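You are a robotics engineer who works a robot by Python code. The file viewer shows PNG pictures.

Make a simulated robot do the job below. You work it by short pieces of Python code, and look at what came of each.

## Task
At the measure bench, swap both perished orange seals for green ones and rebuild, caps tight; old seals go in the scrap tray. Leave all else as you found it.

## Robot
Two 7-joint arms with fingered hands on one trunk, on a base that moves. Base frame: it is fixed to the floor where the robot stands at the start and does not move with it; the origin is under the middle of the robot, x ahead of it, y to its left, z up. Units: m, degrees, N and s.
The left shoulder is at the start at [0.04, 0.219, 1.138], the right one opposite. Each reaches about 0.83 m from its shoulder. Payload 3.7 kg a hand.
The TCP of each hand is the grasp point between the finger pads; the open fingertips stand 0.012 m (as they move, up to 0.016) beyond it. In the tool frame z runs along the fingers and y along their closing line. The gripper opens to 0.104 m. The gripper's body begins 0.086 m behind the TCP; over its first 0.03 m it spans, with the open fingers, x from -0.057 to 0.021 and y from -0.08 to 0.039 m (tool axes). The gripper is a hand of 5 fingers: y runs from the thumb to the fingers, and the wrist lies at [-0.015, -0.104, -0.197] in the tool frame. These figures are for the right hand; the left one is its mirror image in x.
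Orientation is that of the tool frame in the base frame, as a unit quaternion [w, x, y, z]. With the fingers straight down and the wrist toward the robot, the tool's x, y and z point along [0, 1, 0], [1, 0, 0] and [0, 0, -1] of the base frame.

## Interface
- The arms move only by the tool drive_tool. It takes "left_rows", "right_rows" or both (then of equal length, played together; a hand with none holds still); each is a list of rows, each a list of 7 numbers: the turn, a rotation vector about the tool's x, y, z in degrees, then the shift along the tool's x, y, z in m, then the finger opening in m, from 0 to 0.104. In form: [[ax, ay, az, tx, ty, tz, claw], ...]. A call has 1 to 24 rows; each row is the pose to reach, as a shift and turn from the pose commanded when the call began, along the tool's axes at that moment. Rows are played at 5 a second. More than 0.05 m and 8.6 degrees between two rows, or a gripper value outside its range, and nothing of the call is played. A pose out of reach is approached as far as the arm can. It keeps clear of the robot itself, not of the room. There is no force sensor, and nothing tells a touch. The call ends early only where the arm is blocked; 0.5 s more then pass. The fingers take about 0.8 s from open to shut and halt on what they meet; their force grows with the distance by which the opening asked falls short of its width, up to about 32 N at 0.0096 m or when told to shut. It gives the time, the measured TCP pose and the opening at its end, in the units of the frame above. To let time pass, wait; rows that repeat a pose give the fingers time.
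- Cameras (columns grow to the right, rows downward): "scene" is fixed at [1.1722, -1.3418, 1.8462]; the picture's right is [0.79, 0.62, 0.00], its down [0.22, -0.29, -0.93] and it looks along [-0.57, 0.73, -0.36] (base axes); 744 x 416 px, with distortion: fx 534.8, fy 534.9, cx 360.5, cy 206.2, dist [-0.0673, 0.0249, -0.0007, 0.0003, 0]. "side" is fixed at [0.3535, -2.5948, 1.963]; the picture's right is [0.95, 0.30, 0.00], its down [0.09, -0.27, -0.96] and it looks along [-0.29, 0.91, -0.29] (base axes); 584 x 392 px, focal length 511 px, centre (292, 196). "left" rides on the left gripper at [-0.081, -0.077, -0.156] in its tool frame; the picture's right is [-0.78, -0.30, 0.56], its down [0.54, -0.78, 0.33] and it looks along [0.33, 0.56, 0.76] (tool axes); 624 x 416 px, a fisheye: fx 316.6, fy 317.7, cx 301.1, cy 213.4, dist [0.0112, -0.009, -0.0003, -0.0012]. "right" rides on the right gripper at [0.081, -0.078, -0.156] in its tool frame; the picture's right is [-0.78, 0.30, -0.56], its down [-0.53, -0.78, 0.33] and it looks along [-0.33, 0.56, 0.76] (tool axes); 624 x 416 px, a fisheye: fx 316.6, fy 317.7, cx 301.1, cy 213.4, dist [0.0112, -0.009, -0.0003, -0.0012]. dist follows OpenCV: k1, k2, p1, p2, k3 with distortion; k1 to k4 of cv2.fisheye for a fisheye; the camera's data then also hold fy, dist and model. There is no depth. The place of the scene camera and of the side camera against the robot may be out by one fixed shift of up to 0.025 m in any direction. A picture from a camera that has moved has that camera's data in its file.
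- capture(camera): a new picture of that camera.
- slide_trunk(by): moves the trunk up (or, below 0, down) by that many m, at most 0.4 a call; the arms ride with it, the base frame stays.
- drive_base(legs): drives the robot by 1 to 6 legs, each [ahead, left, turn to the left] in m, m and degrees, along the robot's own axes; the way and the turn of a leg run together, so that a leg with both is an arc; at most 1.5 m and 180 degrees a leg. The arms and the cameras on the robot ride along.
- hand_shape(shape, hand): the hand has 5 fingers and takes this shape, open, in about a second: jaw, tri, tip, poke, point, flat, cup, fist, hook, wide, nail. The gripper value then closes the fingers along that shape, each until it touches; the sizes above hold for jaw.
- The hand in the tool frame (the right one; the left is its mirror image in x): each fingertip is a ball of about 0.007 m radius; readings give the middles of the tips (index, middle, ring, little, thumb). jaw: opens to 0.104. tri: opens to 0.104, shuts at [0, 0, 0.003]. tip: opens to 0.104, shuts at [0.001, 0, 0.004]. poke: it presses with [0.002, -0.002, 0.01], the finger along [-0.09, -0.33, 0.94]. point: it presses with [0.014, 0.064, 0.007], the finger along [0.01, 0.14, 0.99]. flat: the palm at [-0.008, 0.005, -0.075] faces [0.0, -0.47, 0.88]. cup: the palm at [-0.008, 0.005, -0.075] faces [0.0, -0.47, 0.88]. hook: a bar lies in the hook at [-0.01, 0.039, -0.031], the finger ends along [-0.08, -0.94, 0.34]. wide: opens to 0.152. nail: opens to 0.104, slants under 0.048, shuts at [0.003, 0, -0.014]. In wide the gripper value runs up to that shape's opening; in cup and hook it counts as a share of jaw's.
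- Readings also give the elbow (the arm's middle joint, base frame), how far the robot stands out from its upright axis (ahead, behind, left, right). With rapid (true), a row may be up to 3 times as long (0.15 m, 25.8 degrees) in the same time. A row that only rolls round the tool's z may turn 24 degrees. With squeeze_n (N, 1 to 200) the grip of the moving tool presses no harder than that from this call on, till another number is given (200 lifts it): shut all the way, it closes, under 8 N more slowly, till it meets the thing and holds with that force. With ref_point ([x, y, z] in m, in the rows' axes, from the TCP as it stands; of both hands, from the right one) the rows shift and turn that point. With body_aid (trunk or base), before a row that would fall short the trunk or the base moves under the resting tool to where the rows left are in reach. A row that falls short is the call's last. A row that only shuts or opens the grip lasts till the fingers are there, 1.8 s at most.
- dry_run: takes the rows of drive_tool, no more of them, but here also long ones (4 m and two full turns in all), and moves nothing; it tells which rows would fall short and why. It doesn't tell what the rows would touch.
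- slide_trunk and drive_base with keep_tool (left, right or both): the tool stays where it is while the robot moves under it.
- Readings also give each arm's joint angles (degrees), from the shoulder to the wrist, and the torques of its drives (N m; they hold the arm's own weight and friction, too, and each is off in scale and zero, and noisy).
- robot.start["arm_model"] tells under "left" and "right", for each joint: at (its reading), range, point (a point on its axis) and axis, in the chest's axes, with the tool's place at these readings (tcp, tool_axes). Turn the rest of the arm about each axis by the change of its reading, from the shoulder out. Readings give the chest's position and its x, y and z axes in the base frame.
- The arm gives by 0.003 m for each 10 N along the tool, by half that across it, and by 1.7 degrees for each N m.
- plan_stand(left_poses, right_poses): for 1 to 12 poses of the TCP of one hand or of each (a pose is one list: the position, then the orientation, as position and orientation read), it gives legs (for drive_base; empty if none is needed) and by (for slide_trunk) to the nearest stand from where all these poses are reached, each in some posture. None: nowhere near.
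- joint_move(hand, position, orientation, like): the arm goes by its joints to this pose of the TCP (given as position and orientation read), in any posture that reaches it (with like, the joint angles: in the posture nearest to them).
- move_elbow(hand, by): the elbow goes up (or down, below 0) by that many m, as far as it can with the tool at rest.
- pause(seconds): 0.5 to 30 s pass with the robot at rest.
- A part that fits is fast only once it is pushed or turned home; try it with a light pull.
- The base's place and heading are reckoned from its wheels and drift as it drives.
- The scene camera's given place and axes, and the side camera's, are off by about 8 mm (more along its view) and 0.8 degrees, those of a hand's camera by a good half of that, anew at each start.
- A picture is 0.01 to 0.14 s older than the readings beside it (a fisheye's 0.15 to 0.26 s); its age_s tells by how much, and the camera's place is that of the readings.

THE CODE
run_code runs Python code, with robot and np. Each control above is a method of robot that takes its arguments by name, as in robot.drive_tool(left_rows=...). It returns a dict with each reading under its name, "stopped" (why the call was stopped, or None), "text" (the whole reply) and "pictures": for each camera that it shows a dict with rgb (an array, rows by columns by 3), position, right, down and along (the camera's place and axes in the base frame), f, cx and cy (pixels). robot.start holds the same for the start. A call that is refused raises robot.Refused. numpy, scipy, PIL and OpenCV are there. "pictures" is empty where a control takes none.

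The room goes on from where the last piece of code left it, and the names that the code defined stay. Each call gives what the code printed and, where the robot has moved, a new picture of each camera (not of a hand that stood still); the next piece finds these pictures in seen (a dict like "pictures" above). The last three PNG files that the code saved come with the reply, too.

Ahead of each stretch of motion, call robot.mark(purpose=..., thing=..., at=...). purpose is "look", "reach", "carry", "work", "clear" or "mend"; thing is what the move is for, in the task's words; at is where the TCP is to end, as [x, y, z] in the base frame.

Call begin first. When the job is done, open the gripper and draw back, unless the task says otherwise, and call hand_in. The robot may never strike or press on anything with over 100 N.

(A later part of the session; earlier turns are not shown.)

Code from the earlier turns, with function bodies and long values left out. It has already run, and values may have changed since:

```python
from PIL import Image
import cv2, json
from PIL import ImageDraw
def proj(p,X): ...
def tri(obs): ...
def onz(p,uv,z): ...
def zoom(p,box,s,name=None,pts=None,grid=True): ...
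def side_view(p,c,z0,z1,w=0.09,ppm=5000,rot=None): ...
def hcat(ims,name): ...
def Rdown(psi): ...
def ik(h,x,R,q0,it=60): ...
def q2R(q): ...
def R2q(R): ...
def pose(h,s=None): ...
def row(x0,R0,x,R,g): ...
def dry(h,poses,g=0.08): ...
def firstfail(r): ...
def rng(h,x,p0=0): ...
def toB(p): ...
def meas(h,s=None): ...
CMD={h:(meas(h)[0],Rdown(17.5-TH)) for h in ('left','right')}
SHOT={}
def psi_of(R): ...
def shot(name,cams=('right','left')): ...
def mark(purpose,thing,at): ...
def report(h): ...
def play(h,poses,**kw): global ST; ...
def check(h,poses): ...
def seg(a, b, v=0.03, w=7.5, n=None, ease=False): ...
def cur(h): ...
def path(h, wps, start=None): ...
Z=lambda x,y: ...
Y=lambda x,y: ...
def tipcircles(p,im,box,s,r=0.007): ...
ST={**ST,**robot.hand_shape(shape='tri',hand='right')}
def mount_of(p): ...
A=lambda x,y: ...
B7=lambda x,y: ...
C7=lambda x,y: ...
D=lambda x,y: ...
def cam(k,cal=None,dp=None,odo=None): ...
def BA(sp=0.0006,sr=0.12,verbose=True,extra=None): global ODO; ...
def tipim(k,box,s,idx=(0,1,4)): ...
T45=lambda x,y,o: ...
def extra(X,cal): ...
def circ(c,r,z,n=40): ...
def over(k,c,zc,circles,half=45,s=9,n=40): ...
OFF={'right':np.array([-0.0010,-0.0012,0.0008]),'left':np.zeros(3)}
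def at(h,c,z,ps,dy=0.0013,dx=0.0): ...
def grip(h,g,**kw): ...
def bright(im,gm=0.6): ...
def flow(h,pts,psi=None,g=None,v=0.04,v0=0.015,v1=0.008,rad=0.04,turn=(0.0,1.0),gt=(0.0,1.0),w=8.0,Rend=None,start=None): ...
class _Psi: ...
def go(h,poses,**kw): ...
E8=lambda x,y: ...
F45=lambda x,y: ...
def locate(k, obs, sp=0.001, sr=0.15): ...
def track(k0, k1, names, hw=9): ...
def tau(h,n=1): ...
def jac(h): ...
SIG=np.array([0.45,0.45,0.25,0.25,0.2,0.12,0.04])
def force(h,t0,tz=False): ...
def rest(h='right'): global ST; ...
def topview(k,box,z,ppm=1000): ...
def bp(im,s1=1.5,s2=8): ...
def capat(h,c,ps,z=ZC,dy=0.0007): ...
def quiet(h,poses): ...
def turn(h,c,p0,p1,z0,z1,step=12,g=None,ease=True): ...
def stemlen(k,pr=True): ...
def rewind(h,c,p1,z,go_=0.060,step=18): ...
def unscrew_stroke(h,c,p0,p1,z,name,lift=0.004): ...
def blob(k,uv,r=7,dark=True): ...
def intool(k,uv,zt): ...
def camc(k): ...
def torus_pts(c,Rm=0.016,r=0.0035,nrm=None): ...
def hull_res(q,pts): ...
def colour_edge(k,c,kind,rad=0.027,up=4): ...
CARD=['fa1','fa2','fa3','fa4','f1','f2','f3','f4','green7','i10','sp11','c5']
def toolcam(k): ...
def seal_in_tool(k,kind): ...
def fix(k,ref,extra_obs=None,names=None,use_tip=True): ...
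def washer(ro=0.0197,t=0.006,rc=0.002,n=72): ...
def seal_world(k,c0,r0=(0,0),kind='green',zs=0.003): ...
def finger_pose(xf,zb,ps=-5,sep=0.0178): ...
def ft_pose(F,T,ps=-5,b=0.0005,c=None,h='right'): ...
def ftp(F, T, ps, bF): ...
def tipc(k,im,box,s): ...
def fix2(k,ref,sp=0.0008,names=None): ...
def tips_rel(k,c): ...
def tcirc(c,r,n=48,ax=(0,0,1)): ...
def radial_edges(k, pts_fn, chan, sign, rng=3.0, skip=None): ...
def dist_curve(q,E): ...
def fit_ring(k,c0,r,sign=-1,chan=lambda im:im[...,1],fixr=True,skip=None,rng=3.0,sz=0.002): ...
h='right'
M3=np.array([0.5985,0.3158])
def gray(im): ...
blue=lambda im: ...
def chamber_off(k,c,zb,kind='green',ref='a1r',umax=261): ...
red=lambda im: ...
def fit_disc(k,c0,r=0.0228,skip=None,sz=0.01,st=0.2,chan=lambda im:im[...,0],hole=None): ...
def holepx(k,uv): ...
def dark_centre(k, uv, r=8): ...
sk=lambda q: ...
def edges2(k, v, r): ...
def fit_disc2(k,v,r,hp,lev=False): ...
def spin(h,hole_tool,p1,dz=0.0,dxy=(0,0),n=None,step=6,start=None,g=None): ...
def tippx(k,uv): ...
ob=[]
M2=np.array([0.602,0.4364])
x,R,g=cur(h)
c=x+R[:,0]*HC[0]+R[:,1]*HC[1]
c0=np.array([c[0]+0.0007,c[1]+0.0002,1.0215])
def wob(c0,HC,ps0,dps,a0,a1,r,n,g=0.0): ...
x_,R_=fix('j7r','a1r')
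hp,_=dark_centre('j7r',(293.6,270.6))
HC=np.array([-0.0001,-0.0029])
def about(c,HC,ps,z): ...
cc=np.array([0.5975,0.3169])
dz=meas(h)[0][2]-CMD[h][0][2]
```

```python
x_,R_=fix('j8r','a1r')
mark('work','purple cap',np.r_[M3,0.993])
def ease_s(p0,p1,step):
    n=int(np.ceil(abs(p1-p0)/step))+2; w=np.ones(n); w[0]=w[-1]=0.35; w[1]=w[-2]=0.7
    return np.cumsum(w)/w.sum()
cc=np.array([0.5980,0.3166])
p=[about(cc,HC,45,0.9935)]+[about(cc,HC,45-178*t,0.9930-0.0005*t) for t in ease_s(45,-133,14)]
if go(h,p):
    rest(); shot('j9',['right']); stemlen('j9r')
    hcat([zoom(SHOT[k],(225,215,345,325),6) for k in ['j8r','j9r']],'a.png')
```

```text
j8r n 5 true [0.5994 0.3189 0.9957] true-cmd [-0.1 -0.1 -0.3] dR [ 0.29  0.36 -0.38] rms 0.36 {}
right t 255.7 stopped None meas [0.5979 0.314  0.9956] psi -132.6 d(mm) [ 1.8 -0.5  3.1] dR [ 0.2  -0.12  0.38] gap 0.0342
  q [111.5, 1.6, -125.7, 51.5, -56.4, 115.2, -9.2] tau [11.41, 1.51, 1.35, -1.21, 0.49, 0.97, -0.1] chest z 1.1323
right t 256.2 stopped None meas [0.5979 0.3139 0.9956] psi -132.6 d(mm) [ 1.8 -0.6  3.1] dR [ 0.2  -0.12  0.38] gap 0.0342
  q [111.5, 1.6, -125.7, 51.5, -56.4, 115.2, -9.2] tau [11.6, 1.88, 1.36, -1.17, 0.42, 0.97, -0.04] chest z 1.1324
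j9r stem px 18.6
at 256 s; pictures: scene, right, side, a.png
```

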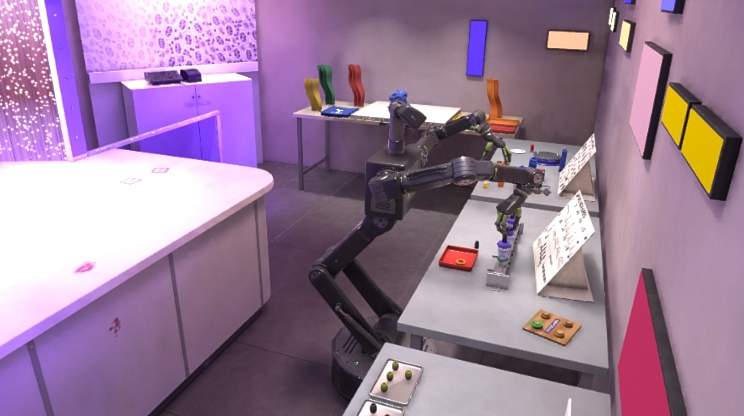

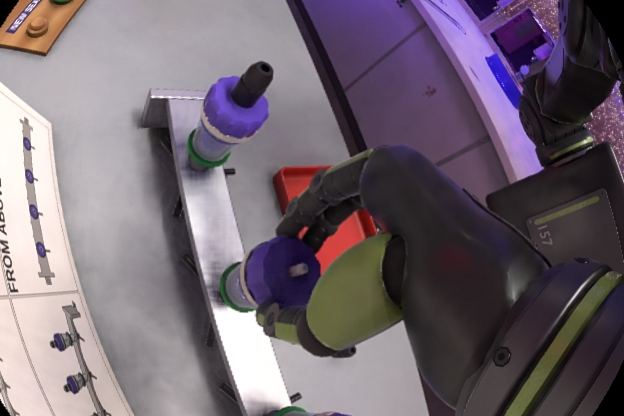

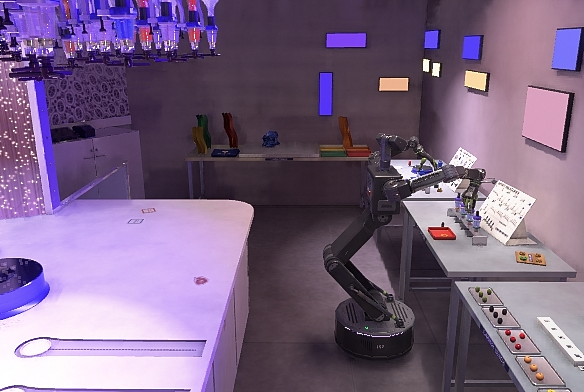

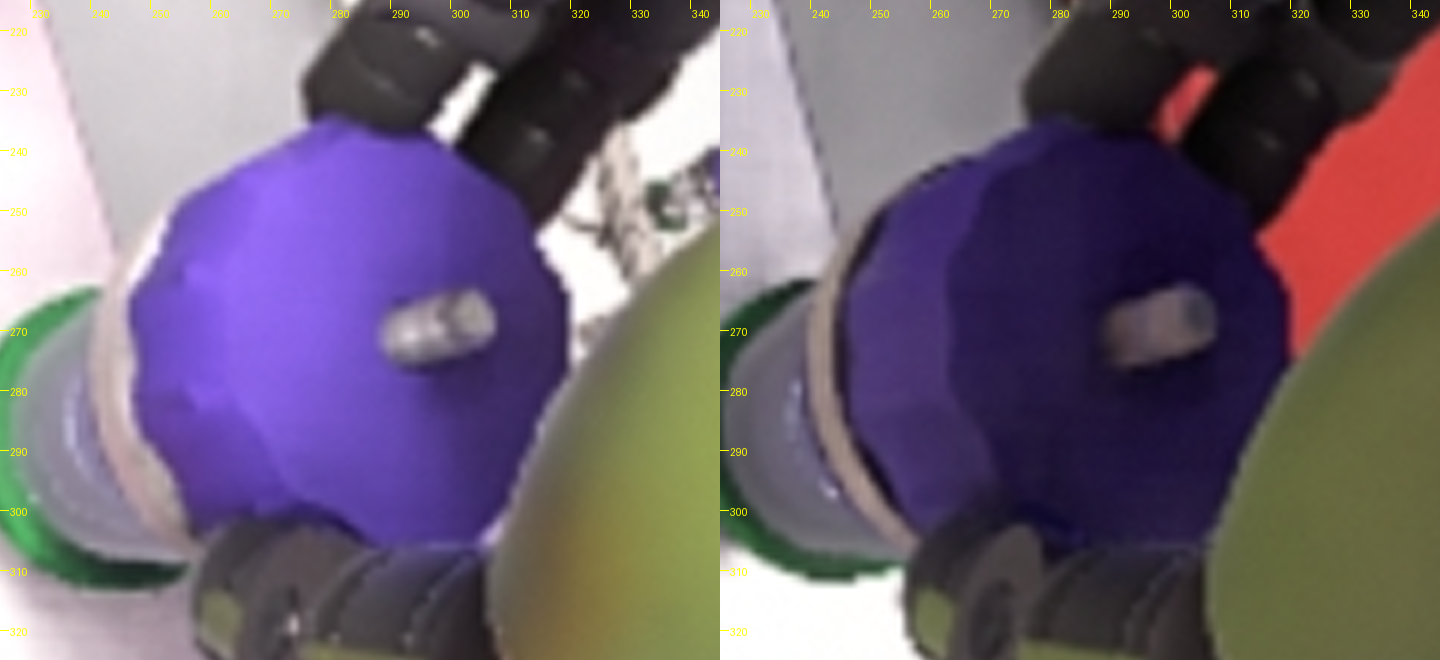

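```python
OFF[h]=np.array([0.0002,-0.0006,0.0005])
def screw_stroke(h,c,p0,p1,z,name,sq=20,step=15):
    if not go(h,rewind(h,c,p0,z)): return False
    grip(h,0.0,squeeze_n=sq); shot(name+'a',[h])
    p=turn(h,c,p0,p1,z-0.0008,z-0.0015,step=step)
    ok=go(h,p); shot(name+'b',[h]); return ok
screw_stroke(h,M3,45,-133,0.9925,'k1'); stemlen('k1ar'); stemlen('k1br')
screw_stroke(h,M3,45,-133,0.9920,'k2'); stemlen('k2ar'); stemlen('k2br')
hcat([zoom(SHOT[k],(235,220,335,320),4.5) for k in ['k1ar','k1br','k2ar','k2br']],'a.png')
```

```text
right t 260.1 stopped None meas [0.5979 0.3126 0.9934] psi 45.0 d(mm) [ 0.1 -3.3  1.4] dR [-0.14  0.22  0.02] gap 0.06
  q [114.9, 44.4, -113.0, 101.3, -79.6, 45.4, -170.3] tau [12.06, -1.31, 4.42, -1.2, -0.28, -0.61, 0.09] chest z 1.1334
right t 262.0 stopped None meas [0.5979 0.3141 0.9931] psi 44.9 d(mm) [ 0.1 -1.9  1.1] dR [-0.1   0.06 -0.09] gap 0.0366
  q [115.0, 44.4, -113.0, 101.3, -79.6, 45.3, -170.1] tau [11.9, -0.89, 4.29, -1.13, -0.16, -0.3, 0.04] chest z 1.1334
  tips [[0.0089, 0.0269, 0.0043], [-0.0083, 0.0258, 0.0044], [0.0, -0.0259, 0.0037]]
right t 265.4 stopped None meas [0.5995 0.3162 0.9924] psi -133.2 d(mm) [ 0.8 -0.8  1.9] dR [-0.04  0.16 -0.23] gap 0.0363
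  q [111.3, 0.3, -127.3, 49.8, -55.2, 115.1, -9.8] tau [13.41, 2.11, 1.48, -2.04, -0.87, 0.42, 0.07] chest z 1.1302
k1ar stem px 19.8
k1br stem px 16.2
right t 269.6 stopped None meas [0.5984 0.3146 0.9922] psi 44.8 d(mm) [ 0.6 -1.3  0.7] dR [ 0.12  0.2  -0.21] gap 0.06
  q [115.5, 44.1, -113.8, 101.2, -78.8, 44.7, -170.3] tau [11.37, -1.25, 4.35, -1.12, -0.3, -0.69, 0.09] chest z 1.1312
right t 271.3 stopped None meas [0.5984 0.3152 0.9919] psi 44.8 d(mm) [ 0.6 -0.7  0.4] dR [ 0.12  0.2  -0.21] gap 0.0364
  q [115.5, 44.1, -113.8, 101.3, -78.9, 44.6, -170.3] tau [11.85, -0.78, 4.56, -1.44, -0.21, -0.46, 0.0] chest z 1.1312
  tips [[0.009, 0.0264, 0.0039], [-0.0079, 0.0258, 0.0041], [-0.0006, -0.0262, 0.0022]]
right t 274.6 stopped None meas [0.5999 0.3159 0.9906] psi -133.2 d(mm) [ 1.1 -1.   0.6] dR [-0.04  0.16 -0.21] gap 0.0343
  q [110.7, 0.4, -126.4, 49.5, -56.0, 115.6, -9.8] tau [13.58, 2.04, 1.94, -1.87, -0.18, 0.29, -0.03] chest z 1.1311
k2ar stem px 21.1
k2br stem px 15.7
at 275 s; pictures: scene, right, side, a.png
```

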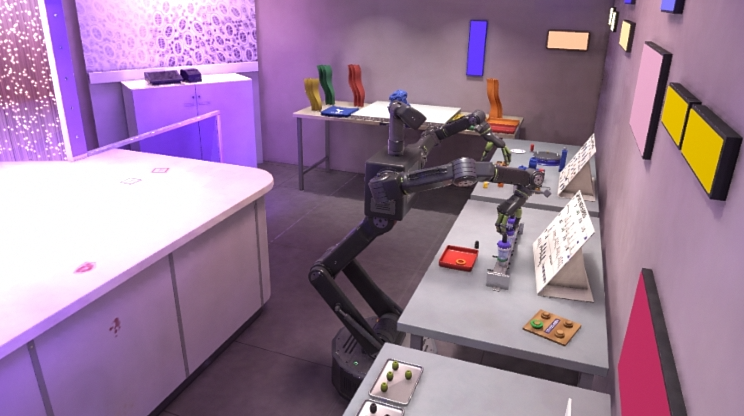

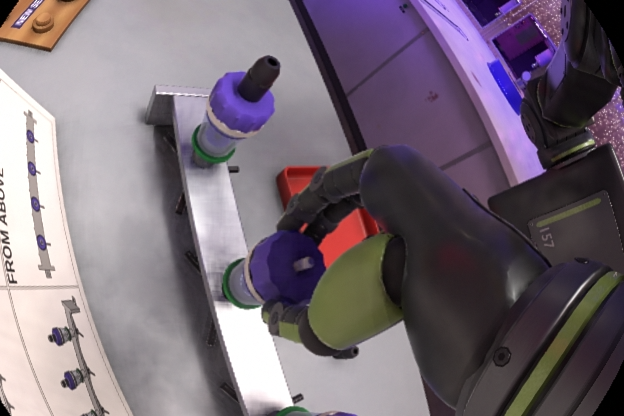

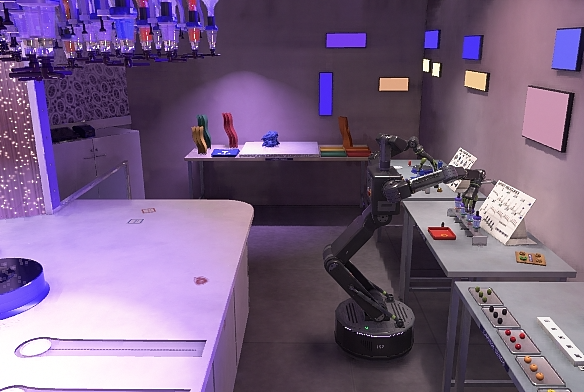

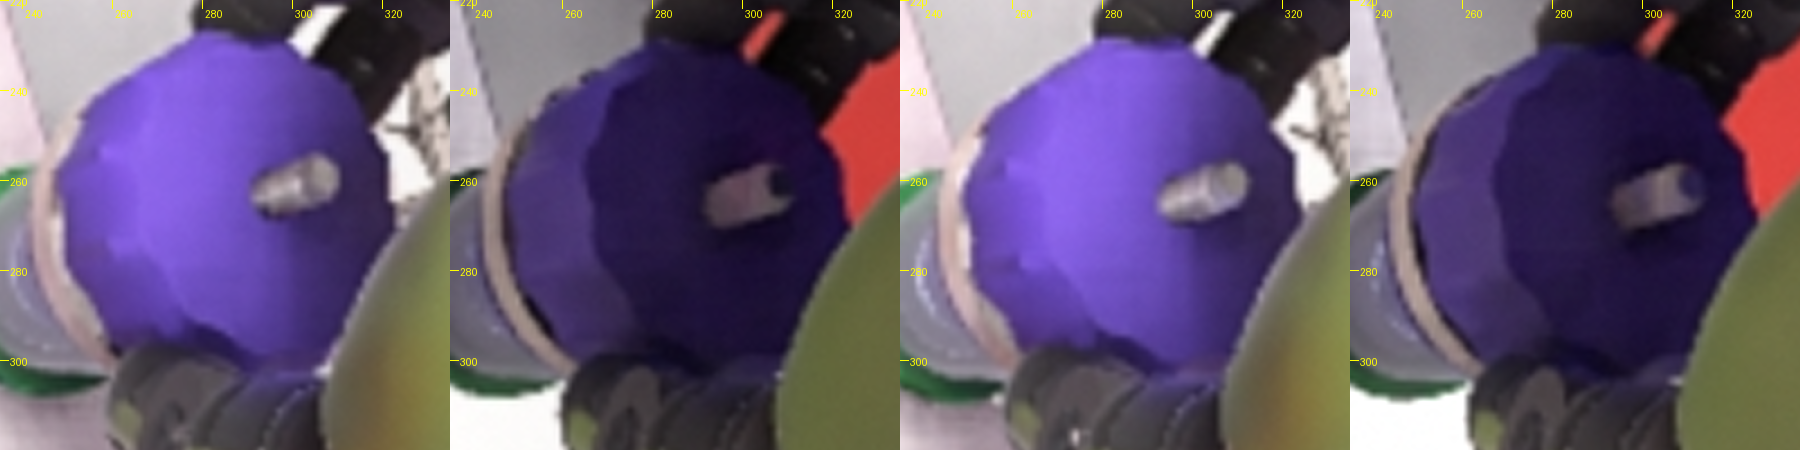

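```python
screw_stroke(h,M3,45,-133,0.9915,'k3'); stemlen('k3ar')
screw_stroke(h,M3,45,-133,0.9910,'k4'); stemlen('k4ar')
hcat([zoom(SHOT[k],(235,220,335,320),4.5) for k in ['k3ar','k3br','k4ar','k4br']],'a.png')
for k in ['b1r','b2r','b3r','b4r','b5r','b6r','b7r','b8r','c5r','c6r']:
    print(k,round(psi_of(SHOT[k]['cmd'][1])),SHOT[k]['cmd'][0],end=' '); stemlen(k)
```

```text
right t 278.4 stopped None meas [0.5986 0.3138 0.9918] psi 45.0 d(mm) [ 0.8 -2.1  0.8] dR [0.06 0.1  0.02] gap 0.0598
  q [115.0, 44.3, -113.6, 101.3, -79.4, 44.7, -170.4] tau [11.61, -1.31, 4.65, -1.45, -0.05, -0.62, -0.02] chest z 1.1345
right t 280.1 stopped None meas [0.5984 0.3138 0.9913] psi 45.0 d(mm) [ 0.6 -2.1  0.3] dR [0.02 0.26 0.02] gap 0.038
  q [115.0, 44.3, -113.6, 101.4, -79.4, 44.7, -170.4] tau [11.62, -0.82, 4.46, -1.38, -0.33, -0.58, 0.01] chest z 1.1342
  tips [[0.0094, 0.0269, 0.0035], [-0.009, 0.0274, 0.0042], [-0.0001, -0.0249, 0.0026]]
right t 283.2 stopped None meas [0.5994 0.3161 0.9912] psi -132.9 d(mm) [ 0.6 -0.8  1.7] dR [-0.24  0.27  0.13] gap 0.0365
  q [110.6, 0.7, -125.7, 50.1, -56.8, 115.8, -9.3] tau [13.72, 2.12, 1.22, -1.68, -0.2, 1.66, 0.1] chest z 1.1318
k3ar stem px 22.0
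right t 287.0 stopped None meas [0.5979 0.3144 0.9912] psi 44.8 d(mm) [ 0.1 -1.5  0.7] dR [-0.1   0.06 -0.23] gap 0.0602
  q [115.2, 44.3, -113.7, 101.2, -79.2, 44.7, -170.4] tau [11.26, -1.44, 4.53, -1.27, -0.22, -0.6, 0.09] chest z 1.1318
right t 288.7 stopped None meas [0.5984 0.3136 0.9902] psi 44.7 d(mm) [ 0.6 -2.3 -0.3] dR [ 0.12  0.2  -0.34] gap 0.0379
  q [115.2, 44.3, -113.8, 101.3, -79.4, 44.7, -170.1] tau [11.95, -1.64, 4.54, -1.19, 0.08, -0.47, 0.02] chest z 1.1318
  tips [[0.0096, 0.0285, 0.0042], [-0.0086, 0.0255, 0.0037], [0.0001, -0.0257, 0.0027]]
right t 291.8 stopped None meas [0.5978 0.3182 0.9886] psi -132.8 d(mm) [-1.   1.3 -0.4] dR [-0.24  0.27  0.24] gap 0.0359
  q [110.0, 0.8, -124.9, 50.2, -57.6, 115.7, -9.1] tau [14.78, 3.1, 1.09, -2.71, -1.37, 1.15, 0.26] chest z 1.1331
k4ar stem px 22.3
b1r -135 [0.6001 0.3162 0.9894] b1r stem px 17.6
b2r -135 [0.6001 0.3162 0.9894] b2r stem px 17.4
b3r -90 [0.5996 0.3164 0.9898] b3r stem px 17.4
b4r 45 [0.5991 0.3152 0.9909] b4r stem px 22.6
b5r 45 [0.5991 0.3152 0.9949] b5r stem px 23.0
b6r 45 [0.5991 0.3152 0.9949] b6r stem px 21.9
b7r 45 [0.5991 0.3152 0.9949] b7r stem px 21.3
b8r 45 [0.5991 0.3152 0.9961] b8r stem px 20.9
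c5r 45 [0.5991 0.3152 0.9965] c5r stem px 20.6
c6r 45 [0.5991 0.3152 0.997 ] c6r stem px 19.7
at 292 s; pictures: scene, side, a.png
```

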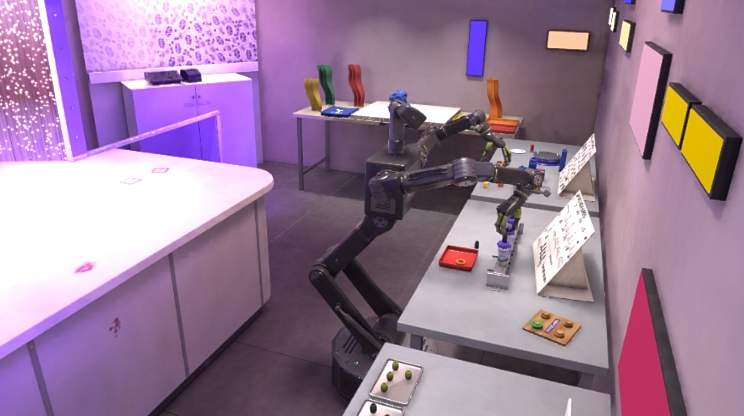

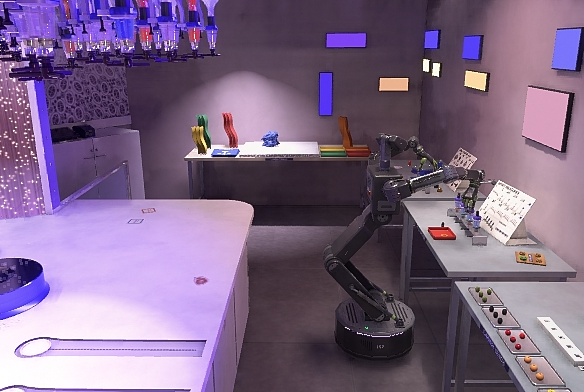

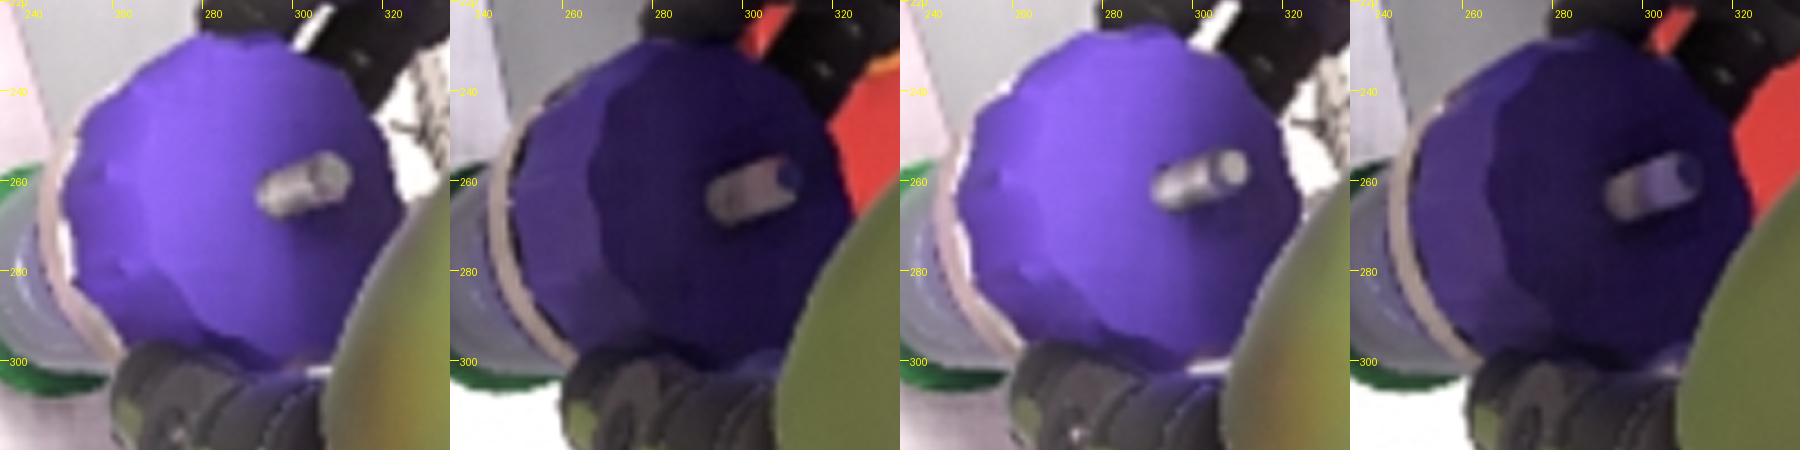

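```python
def capphase(k,zt=None,pr=True):
    # 12-fold phase of the cap's ribs in the tool frame, from its outline
    p=toolcam(k); im=SHOT[k]['rgb'].astype(float)
    pur=(im[...,2]-im[...,1])/(im[...,2]+im[...,1]+1)
    return pur
def enh(k,box=(235,220,335,320),s=4.5,gain=1.0):
    p=dict(SHOT[k]); a=p['rgb'].astype(float)/255; sub=a[box[1]:box[3],box[0]:box[2]]
    p['rgb']=(np.clip(a/np.percentile(a[235:295,260:310],90),0,1)**0.7*255).astype(np.uint8); return zoom(p,box,s)
z=0.9905
go(h,rewind(h,M3,45,z)); grip(h,0.0,squeeze_n=30); shot('k5a',[h]); stemlen('k5ar')
ps=45; ks=['k5ar']
for i,p1 in enumerate([0,-45,-90,-133]):
    ok=play(h,turn(h,M3,ps,p1,z-0.0005,z-0.0007,step=11,ease=False)); ps=p1
    shot('k5%d'%i,[h]); ks.append('k5%dr'%i)
    t7=ST['right_joint torques'][6]
    if not ok or abs(t7)>0.55: break
hcat([enh(k,s=3.8) for k in ks],'a.png')
hcat([enh(k,s=4.5) for k in ['k3ar','k3br','k4ar','k4br']],'b.png')
```

```text
right t 295.7 stopped None meas [0.5977 0.3142 0.99  ] psi 45.0 d(mm) [-0.1 -1.7 -0. ] dR [0.   0.   0.02] gap 0.06
  q [114.8, 44.3, -113.3, 101.4, -79.8, 44.9, -170.0] tau [11.67, -1.13, 4.49, -1.09, -0.33, -0.6, 0.07] chest z 1.1331
right t 297.4 stopped None meas [0.5983 0.3146 0.9889] psi 44.8 d(mm) [ 0.5 -1.3 -1.1] dR [-0.16 -0.04 -0.23] gap 0.033
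  q [114.7, 44.2, -113.4, 101.4, -80.0, 44.8, -169.8] tau [11.87, -1.51, 4.61, -1.16, 0.07, -0.49, -0.01] chest z 1.1331
  tips [[0.0097, 0.026, 0.0037], [-0.0101, 0.0244, 0.0038], [0.0008, -0.0266, 0.0035]]
k5ar stem px 22.7
right t 298.8 stopped None meas [0.5971 0.3142 0.9905] psi -0.1 d(mm) [-0.5 -2.2  1.2] dR [-0.19 -0.13 -0.07] gap 0.0323
  q [124.0, 34.2, -122.4, 110.0, -105.9, 59.1, -99.3] tau [11.04, -0.61, 2.91, -1.64, -0.75, 0.44, -0.01] chest z 1.1322
right t 300.3 stopped None meas [0.5977 0.3153 0.9896] psi -45.2 d(mm) [-0.1 -1.6  0.3] dR [ 0.08  0.14 -0.22] gap 0.0321
  q [123.2, 18.6, -122.4, 99.3, -94.5, 83.5, -60.6] tau [12.37, 0.62, 3.56, -1.9, -1.15, 0.06, 0.06] chest z 1.1307
right t 301.9 stopped None meas [0.5975 0.3164 0.9891] psi -90.2 d(mm) [-0.8 -0.7 -0.2] dR [ 0.17  0.32 -0.19] gap 0.0315
  q [117.1, 7.3, -122.4, 75.9, -75.7, 103.0, -34.2] tau [13.67, 1.8, 2.46, -2.68, -1.28, 0.67, 0.18] chest z 1.1318
right t 303.1 stopped None meas [0.5974 0.3156 0.9894] psi -133.1 d(mm) [-1.4 -1.3  0.1] dR [-0.18  0.37 -0.09] gap 0.0264
  q [110.8, 0.3, -126.9, 49.7, -55.6, 115.4, -9.9] tau [14.54, 2.6, 1.33, -2.8, -0.98, 0.63, 0.14] chest z 1.13
at 303 s; pictures: scene, right, side, a.png, b.png
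```

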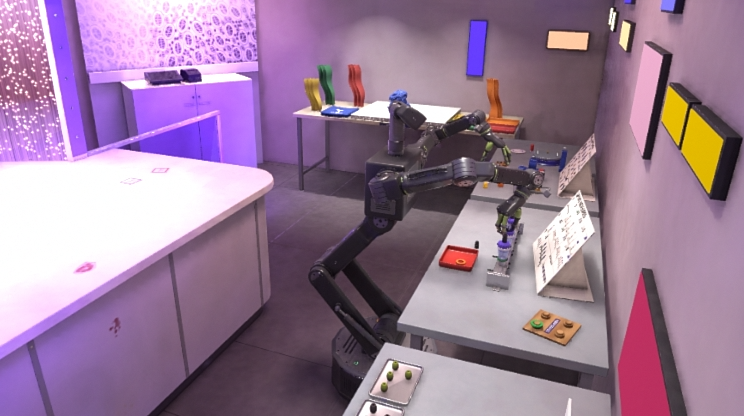

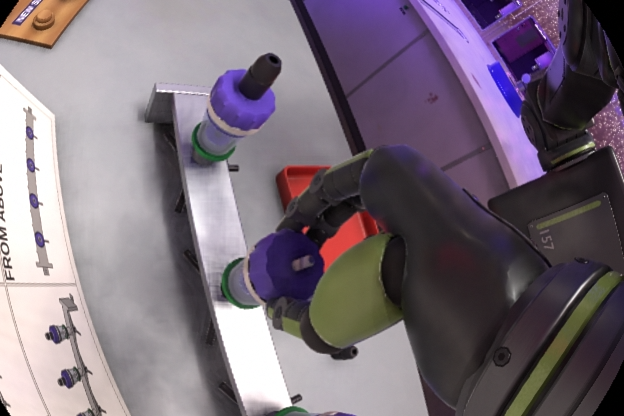

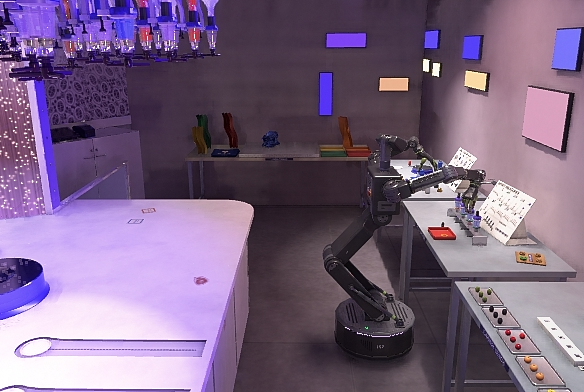

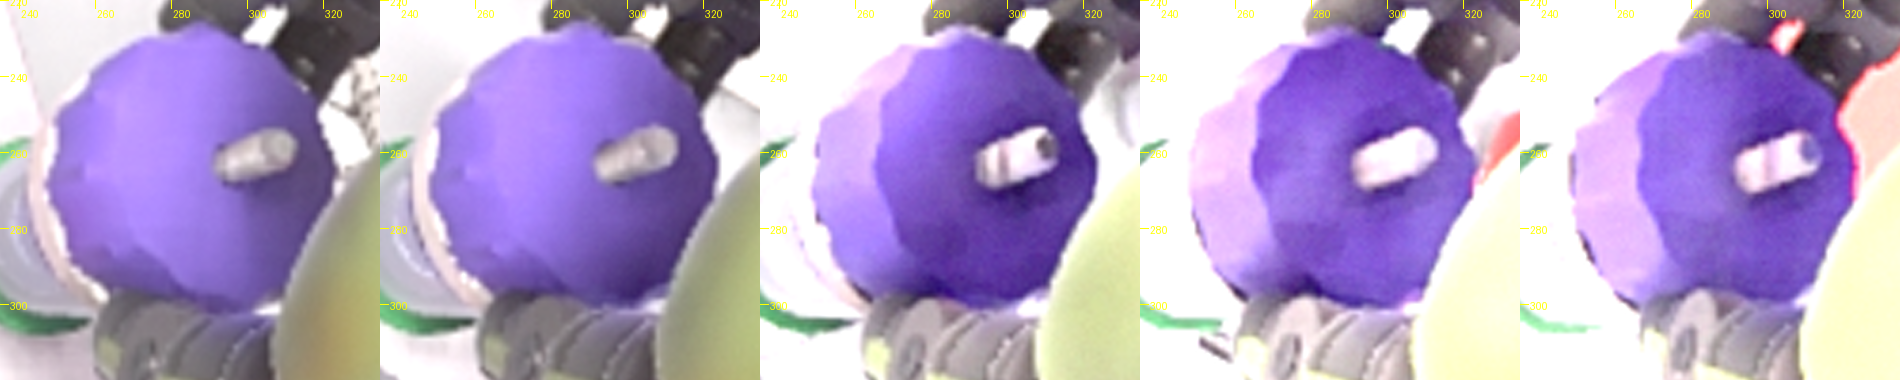

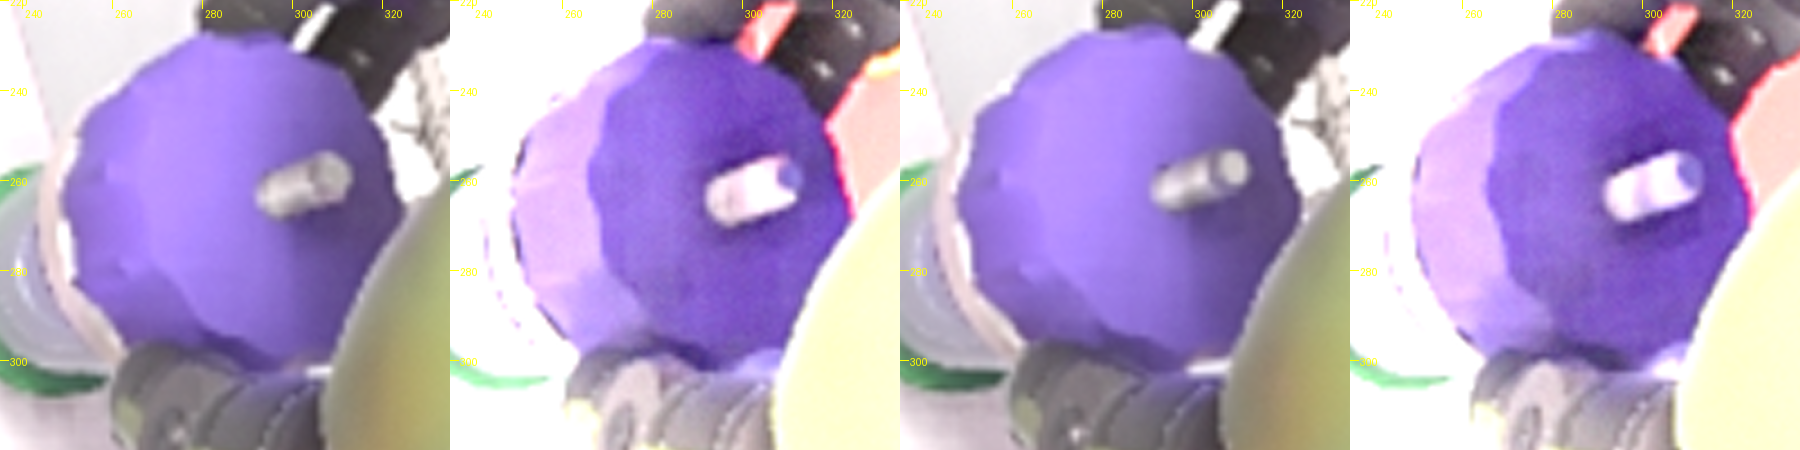

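```python
print(ST['right_fingertips'])
for k in ks: print(k,SHOT[k]['tips'][[0,1,4]].tolist())
def unwrap(k,zt,c,r0=0.012,r1=0.028,a0=-80,a1=130,s=4):
    p=toolcam(k); A=np.radians(np.arange(a0,a1,1/s)); Rr=np.linspace(r1,r0,110)
    X=np.stack([c[0]+Rr[:,None]*np.cos(A),c[1]+Rr[:,None]*np.sin(A),np.full((len(Rr),len(A)),zt)],-1)
    q=proj(p,X).astype(np.float32); im=cv2.remap(SHOT[k]['rgb'],q[...,0],q[...,1],cv2.INTER_CUBIC).astype(float)
    im=np.clip(im/np.percentile(im[70:],95)*0.7,0,1)**0.8*255; im=Image.fromarray(im.astype(np.uint8)); d=ImageDraw.Draw(im)
    for a in range(a0,a1,10): d.line([((a-a0)*s,0),((a-a0)*s,6)],fill='yellow'); d.text(((a-a0)*s+2,4),str(a),fill='yellow')
    d.text((4,95),k,fill='red'); return im
def vcat(ims,name):
    o=Image.new('RGB',(max(i.width for i in ims),sum(i.height for i in ims))); y=0
    for i in ims: o.paste(i,(0,y)); y+=i.height
    o.save(name)
def hole_of(k):
    im=SHOT[k]['rgb'].astype(float); pur=(im[...,2]-im[...,1])/(im[...,2]+im[...,1]+1)
    m=(pur<0.22); m[:250]=0; m[280:]=0; m[:,:284]=0; m[:,316:]=0
    ys,xs=np.nonzero(m); u0=xs.min(); return np.array([u0+4.5,ys[xs<u0+6].mean()])
ims=[]
for k in ['k3ar','k3br','k4ar','k4br']+ks:
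    zt=-0.006; c=intool(k,hole_of(k),zt); ims.append(unwrap(k,zt+0.0005,c,s=6))
vcat(ims,'a.png')
```

```text
[[0.0089, 0.0222, 0.0038], [-0.0093, 0.0218, 0.0035], [-0.0255, -0.0035, -0.0642], [-0.0372, -0.0058, -0.0713], [-0.0046, -0.0233, 0.0014]]
k5ar [[0.0097, 0.026, 0.0037], [-0.0101, 0.0244, 0.0038], [0.0008, -0.0266, 0.0035]]
k50r [[0.0097, 0.026, 0.0037], [-0.0101, 0.0244, 0.0038], [-0.0017, -0.0248, 0.0028]]
k51r [[0.0097, 0.026, 0.0037], [-0.0103, 0.0241, 0.0034], [-0.0008, -0.0254, 0.003]]
k52r [[0.0093, 0.025, 0.0037], [-0.0103, 0.0241, 0.0034], [-0.0008, -0.0254, 0.003]]
k53r [[0.0089, 0.0222, 0.0038], [-0.0093, 0.0218, 0.0035], [-0.0046, -0.0233, 0.0014]]
at 303 s; pictures: a.png
```

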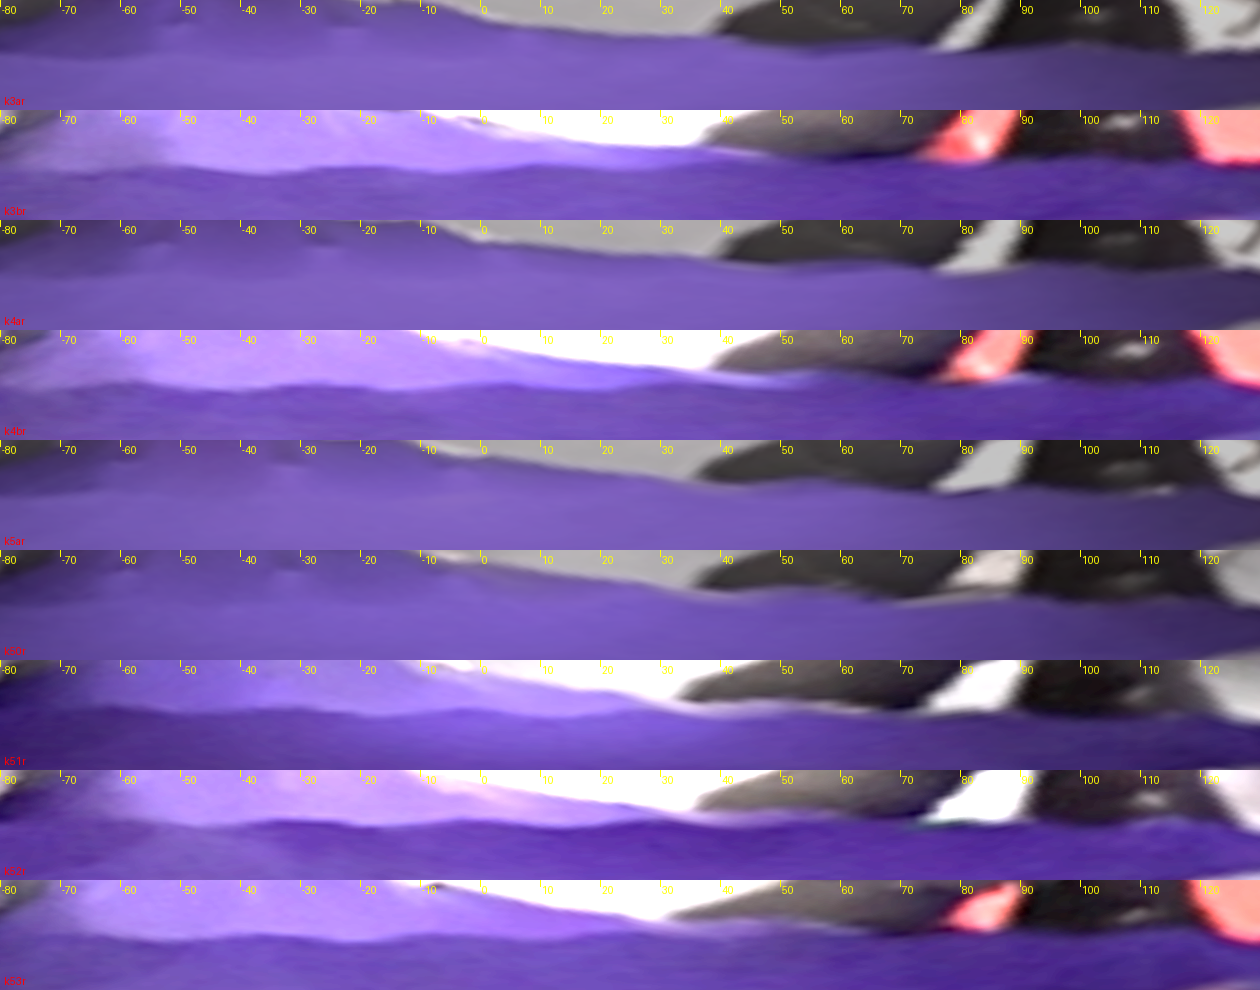

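```python
t_load=tau(h)
z=0.9895
x,R,g=cur(h); s=capat(h,M3,-133,z)
play(h,[(s,R,0.044),(s,R,0.060)])
t_free=tau(h); print('load',t_load.round(2),'free',t_free.round(2))
J=jac(h); w=np.linalg.lstsq(-J.T/SIG[:,None],(t_load-t_free)/SIG,rcond=None)[0]; print('wrench',w.round(2))
shot('k6o',[h])
play(h,turn(h,M3,-133,-30,z,z,step=18,g=0.060))
t_free2=tau(h)
grip(h,0.0,squeeze_n=30); shot('k6a',[h]); ks=['k6or','k6ar']
t0=tau(h)
ok=play(h,turn(h,M3,-30,-52,z,z-0.0002,step=6,ease=False)); rest(); shot('k60',[h]); ks.append('k60r'); print(ST['right_fingertips'])
vcat([unwrap(k,-0.0055,intool(k,hole_of(k),-0.006),s=6) for k in ['k53r']+ks],'a.png')
hcat([enh(k,s=4.5) for k in ks],'b.png')
```

```text
right t 304.4 stopped None meas [0.5994 0.3139 0.9889] psi -133.1 d(mm) [ 0.7 -3.  -0.1] dR [ 0.    0.   -0.09] gap 0.0588
  q [111.0, 0.6, -126.9, 50.1, -55.7, 114.9, -9.6] tau [14.59, 2.08, 1.87, -2.29, -0.25, 0.82, 0.01] chest z 1.1302
load [14.54  2.6   1.33 -2.8  -0.98  0.63  0.14] free [14.59  2.08  1.87 -2.29 -0.25  0.82  0.01]
wrench [-3.51  0.63  0.5   0.3  -0.2   0.02]
right t 306.5 stopped None meas [0.5966 0.3143 0.9885] psi -29.9 d(mm) [-1.1 -2.5 -0.5] dR [ 0.15 -0.07  0.11] gap 0.0584
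  q [122.8, 24.5, -121.1, 105.1, -101.6, 77.1, -71.4] tau [12.21, -0.93, 3.55, -2.09, -0.96, 0.33, -0.03] chest z 1.1323
right t 308.9 stopped None meas [0.5971 0.314  0.9883] psi -30.3 d(mm) [-0.6 -2.7 -0.7] dR [-0.3   0.13 -0.3 ] gap 0.0337
  q [122.6, 24.0, -121.0, 104.5, -101.3, 77.4, -71.6] tau [11.9, -1.6, 4.35, -2.14, -1.29, -0.48, 0.16] chest z 1.1322
  tips [[0.0093, 0.0249, 0.0042], [-0.009, 0.023, 0.0044], [-0.0008, -0.0266, 0.0034]]
right t 310.1 stopped None meas [0.5978 0.3163 0.9884] psi -51.7 d(mm) [-0.1 -0.7 -0.4] dR [-0.27  0.19  0.25] gap 0.0318
  q [120.9, 17.0, -120.6, 96.3, -93.3, 88.4, -56.3] tau [12.5, 0.43, 3.76, -2.36, -1.14, -0.16, 0.25] chest z 1.1324
right t 310.6 stopped None meas [0.5977 0.3161 0.9884] psi -51.7 d(mm) [-0.2 -0.8 -0.4] dR [-0.27  0.19  0.25] gap 0.0319
  q [120.9, 17.0, -120.6, 96.3, -93.2, 88.4, -56.3] tau [12.68, 0.05, 3.71, -2.36, -1.34, -0.06, 0.2] chest z 1.1324
[[0.0079, 0.0258, 0.0039], [-0.0098, 0.0243, 0.0032], [-0.0245, -0.0041, -0.0654], [-0.0374, -0.0061, -0.0711], [-0.0019, -0.0263, 0.0022]]
at 311 s; pictures: scene, right, side, a.png, b.png
```

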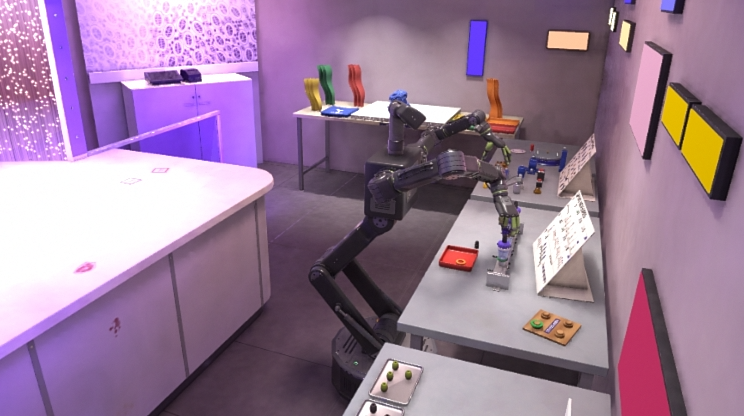

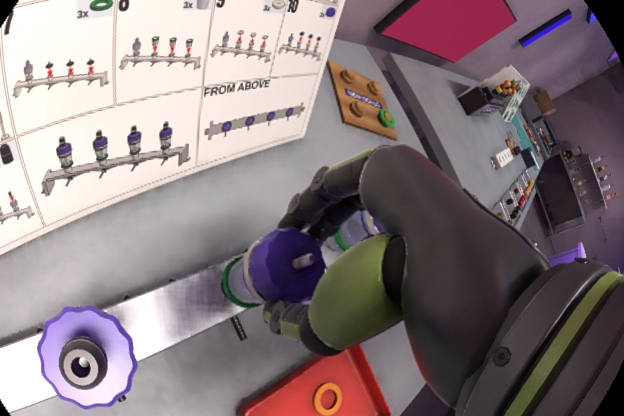

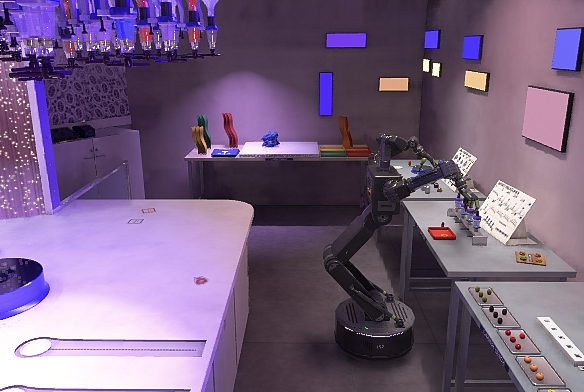

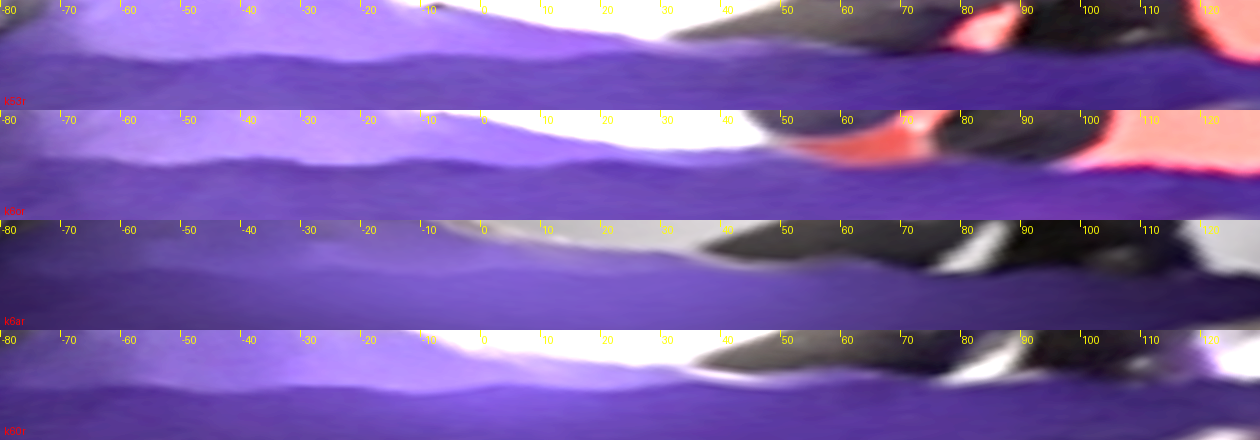

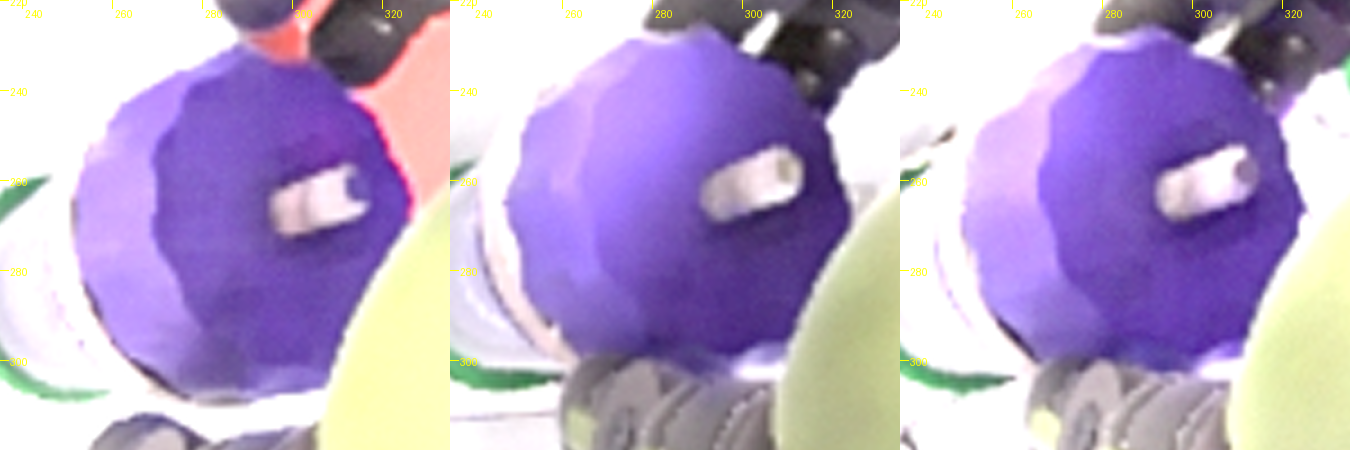

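```python
def phase(k,a0=-66,a1=24,zt=-0.0055,pr=True):
    p=toolcam(k); c=intool(k,hole_of(k),zt-0.0005); A=np.arange(a0,a1,0.5); Rr=np.linspace(0.0175,0.0225,21)
    X=np.stack([c[0]+Rr[:,None]*np.cos(np.radians(A)),c[1]+Rr[:,None]*np.sin(np.radians(A)),np.full((len(Rr),len(A)),zt)],-1)
    q=proj(p,X).astype(np.float32); im=cv2.remap(SHOT[k]['rgb'],q[...,0],q[...,1],cv2.INTER_CUBIC).astype(float)[...,0]
    s=-np.log(im.mean(0)); t=(A-A.mean())/45
    B=np.c_[np.cos(np.radians(12*A)),np.sin(np.radians(12*A)),t**0,t,t**2,t**3]; co=np.linalg.lstsq(B,s,rcond=None)[0]
    ph=np.degrees(np.arctan2(co[1],co[0]))/12
    if pr: print(k,'rib phase %.1f amp %.3f'%(ph,np.hypot(co[0],co[1])),'thumb',SHOT[k]['tips'][4].tolist())
    return ph
for k in ['k1br','k2br','k3br','k4br','k51r','k52r','k53r','k6or','k6ar','k60r']: phase(k)
ps=-52; ph0=phase('k60r'); ks=['k60r']
for i,p1 in enumerate([-72,-92,-112,-133]):
    ok=play(h,turn(h,M3,ps,p1,z-0.0002,z-0.0002,step=7,ease=False)); ps=p1
    k='k6%d'%(i+1); shot(k,[h]); ks.append(k+'r'); ph=phase(k+'r'); lag=(ph0-ph+5)%30-5; print('   lag since start %.1f'%lag)
    if not ok or lag>9: break
vcat([unwrap(k,-0.0055,intool(k,hole_of(k),-0.006),s=6) for k in ks],'a.png')
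```

```text
k1br rib phase 13.1 amp 0.064 thumb [0.0005, -0.0264, 0.003]
k2br rib phase 8.8 amp 0.051 thumb [-0.0014, -0.0266, 0.0027]
k3br rib phase 6.7 amp 0.054 thumb [-0.0004, -0.0265, 0.0036]
k4br rib phase 1.7 amp 0.060 thumb [-0.0015, -0.0261, 0.0033]
k51r rib phase -3.7 amp 0.047 thumb [-0.0008, -0.0254, 0.003]
k52r rib phase -2.3 amp 0.091 thumb [-0.0008, -0.0254, 0.003]
k53r rib phase -6.0 amp 0.043 thumb [-0.0046, -0.0233, 0.0014]
k6or rib phase -7.4 amp 0.090 thumb [0.0007, -0.0381, 0.0028]
k6ar rib phase 4.2 amp 0.003 thumb [-0.0008, -0.0266, 0.0034]
k60r rib phase -0.9 amp 0.035 thumb [-0.0019, -0.0263, 0.0022]
k60r rib phase -0.9 amp 0.035 thumb [-0.0019, -0.0263, 0.0022]
right t 311.6 stopped None meas [0.5961 0.3155 0.9901] psi -71.8 d(mm) [-2.  -1.6  1.3] dR [-0.34  0.34  0.2 ] gap 0.0258
  q [118.6, 11.6, -120.5, 86.2, -84.9, 97.5, -44.2] tau [12.57, -0.04, 3.34, -2.28, -0.71, -0.27, 0.2] chest z 1.1324
k61r rib phase 6.5 amp 0.070 thumb [-0.003, -0.022, 0.0021]
   lag since start 22.6
at 312 s; pictures: scene, right, side, a.png
```

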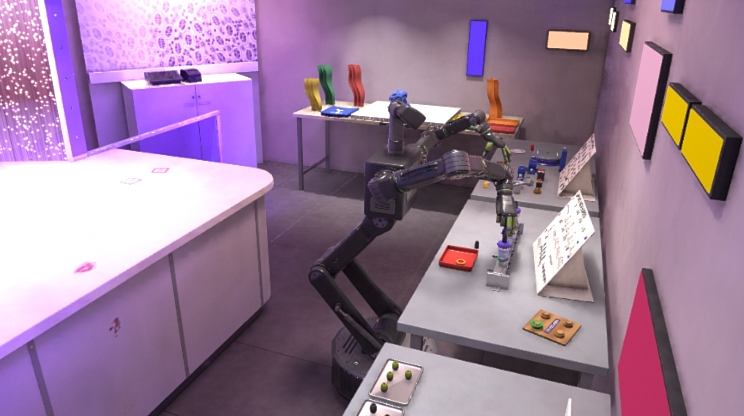

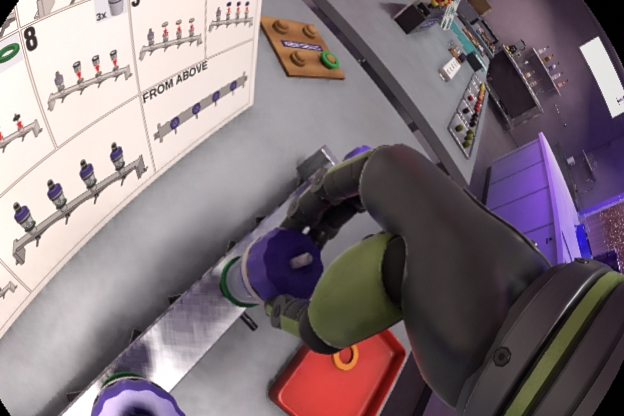

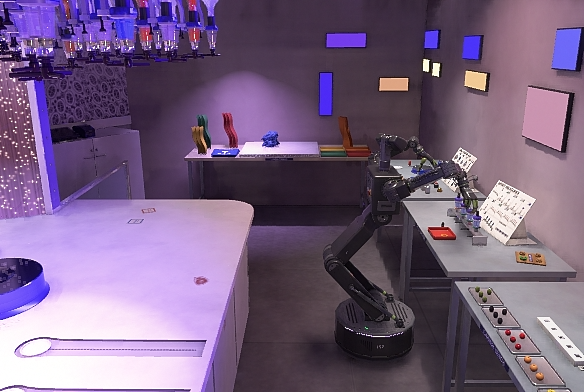

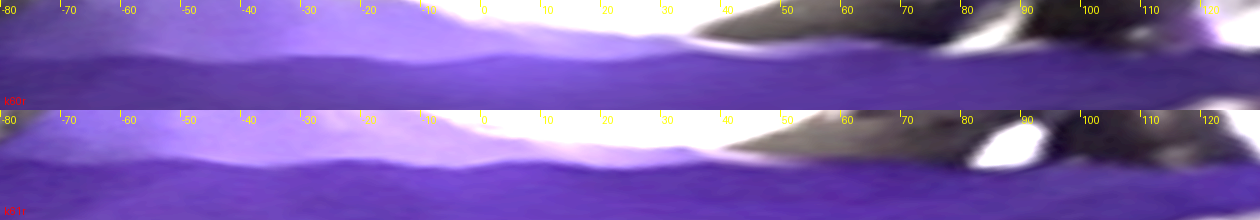

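```python
print(ST['right_fingertips'])
for k in ['b1r','b2r','b3r']: 
    print(k,psi_of(SHOT[k]['cmd'][1]),psi_of(SHOT[k]['meas'][1]),SHOT[k]['tips'][[0,1,4]].tolist()); phase(k)
rest_needed=False
shot('k61s',[h]); phase('k61sr')
vcat([unwrap(k,-0.0055,intool(k,hole_of(k),-0.006),s=6) for k in ['b1r','b2r','b3r','k6or','k60r','k61r','k61sr']],'a.png')
hcat([zoom(SHOT[k],(225,200,345,340),5) for k in ['k60r','k61sr','b3r']],'b.png')
```

```text
[[0.0073, 0.0222, 0.0045], [-0.01, 0.0214, 0.0033], [-0.0245, -0.0041, -0.0654], [-0.0359, -0.0068, -0.0724], [-0.003, -0.022, 0.0021]]
b1r -135.0 -135.20588156737284 [[0.0089, 0.04, 0.0038], [-0.0085, 0.0402, 0.004], [-0.0009, -0.041, 0.0034]]
b1r rib phase -13.4 amp 0.052 thumb [-0.0009, -0.041, 0.0034]
b2r -135.0 -135.09475901852062 [[0.0096, 0.0223, 0.0032], [-0.0102, 0.0252, 0.0038], [-0.0004, -0.0257, 0.0029]]
b2r rib phase -13.9 amp 0.061 thumb [-0.0004, -0.0257, 0.0029]
b3r -90.0 -90.30767547488958 [[0.01, 0.0218, 0.004], [-0.0082, 0.0245, 0.0041], [-0.0027, -0.0276, 0.003]]
b3r rib phase 9.4 amp 0.069 thumb [-0.0027, -0.0276, 0.003]
k61sr rib phase 6.6 amp 0.075 thumb [-0.003, -0.022, 0.0021]
at 312 s; pictures: a.png, b.png
```

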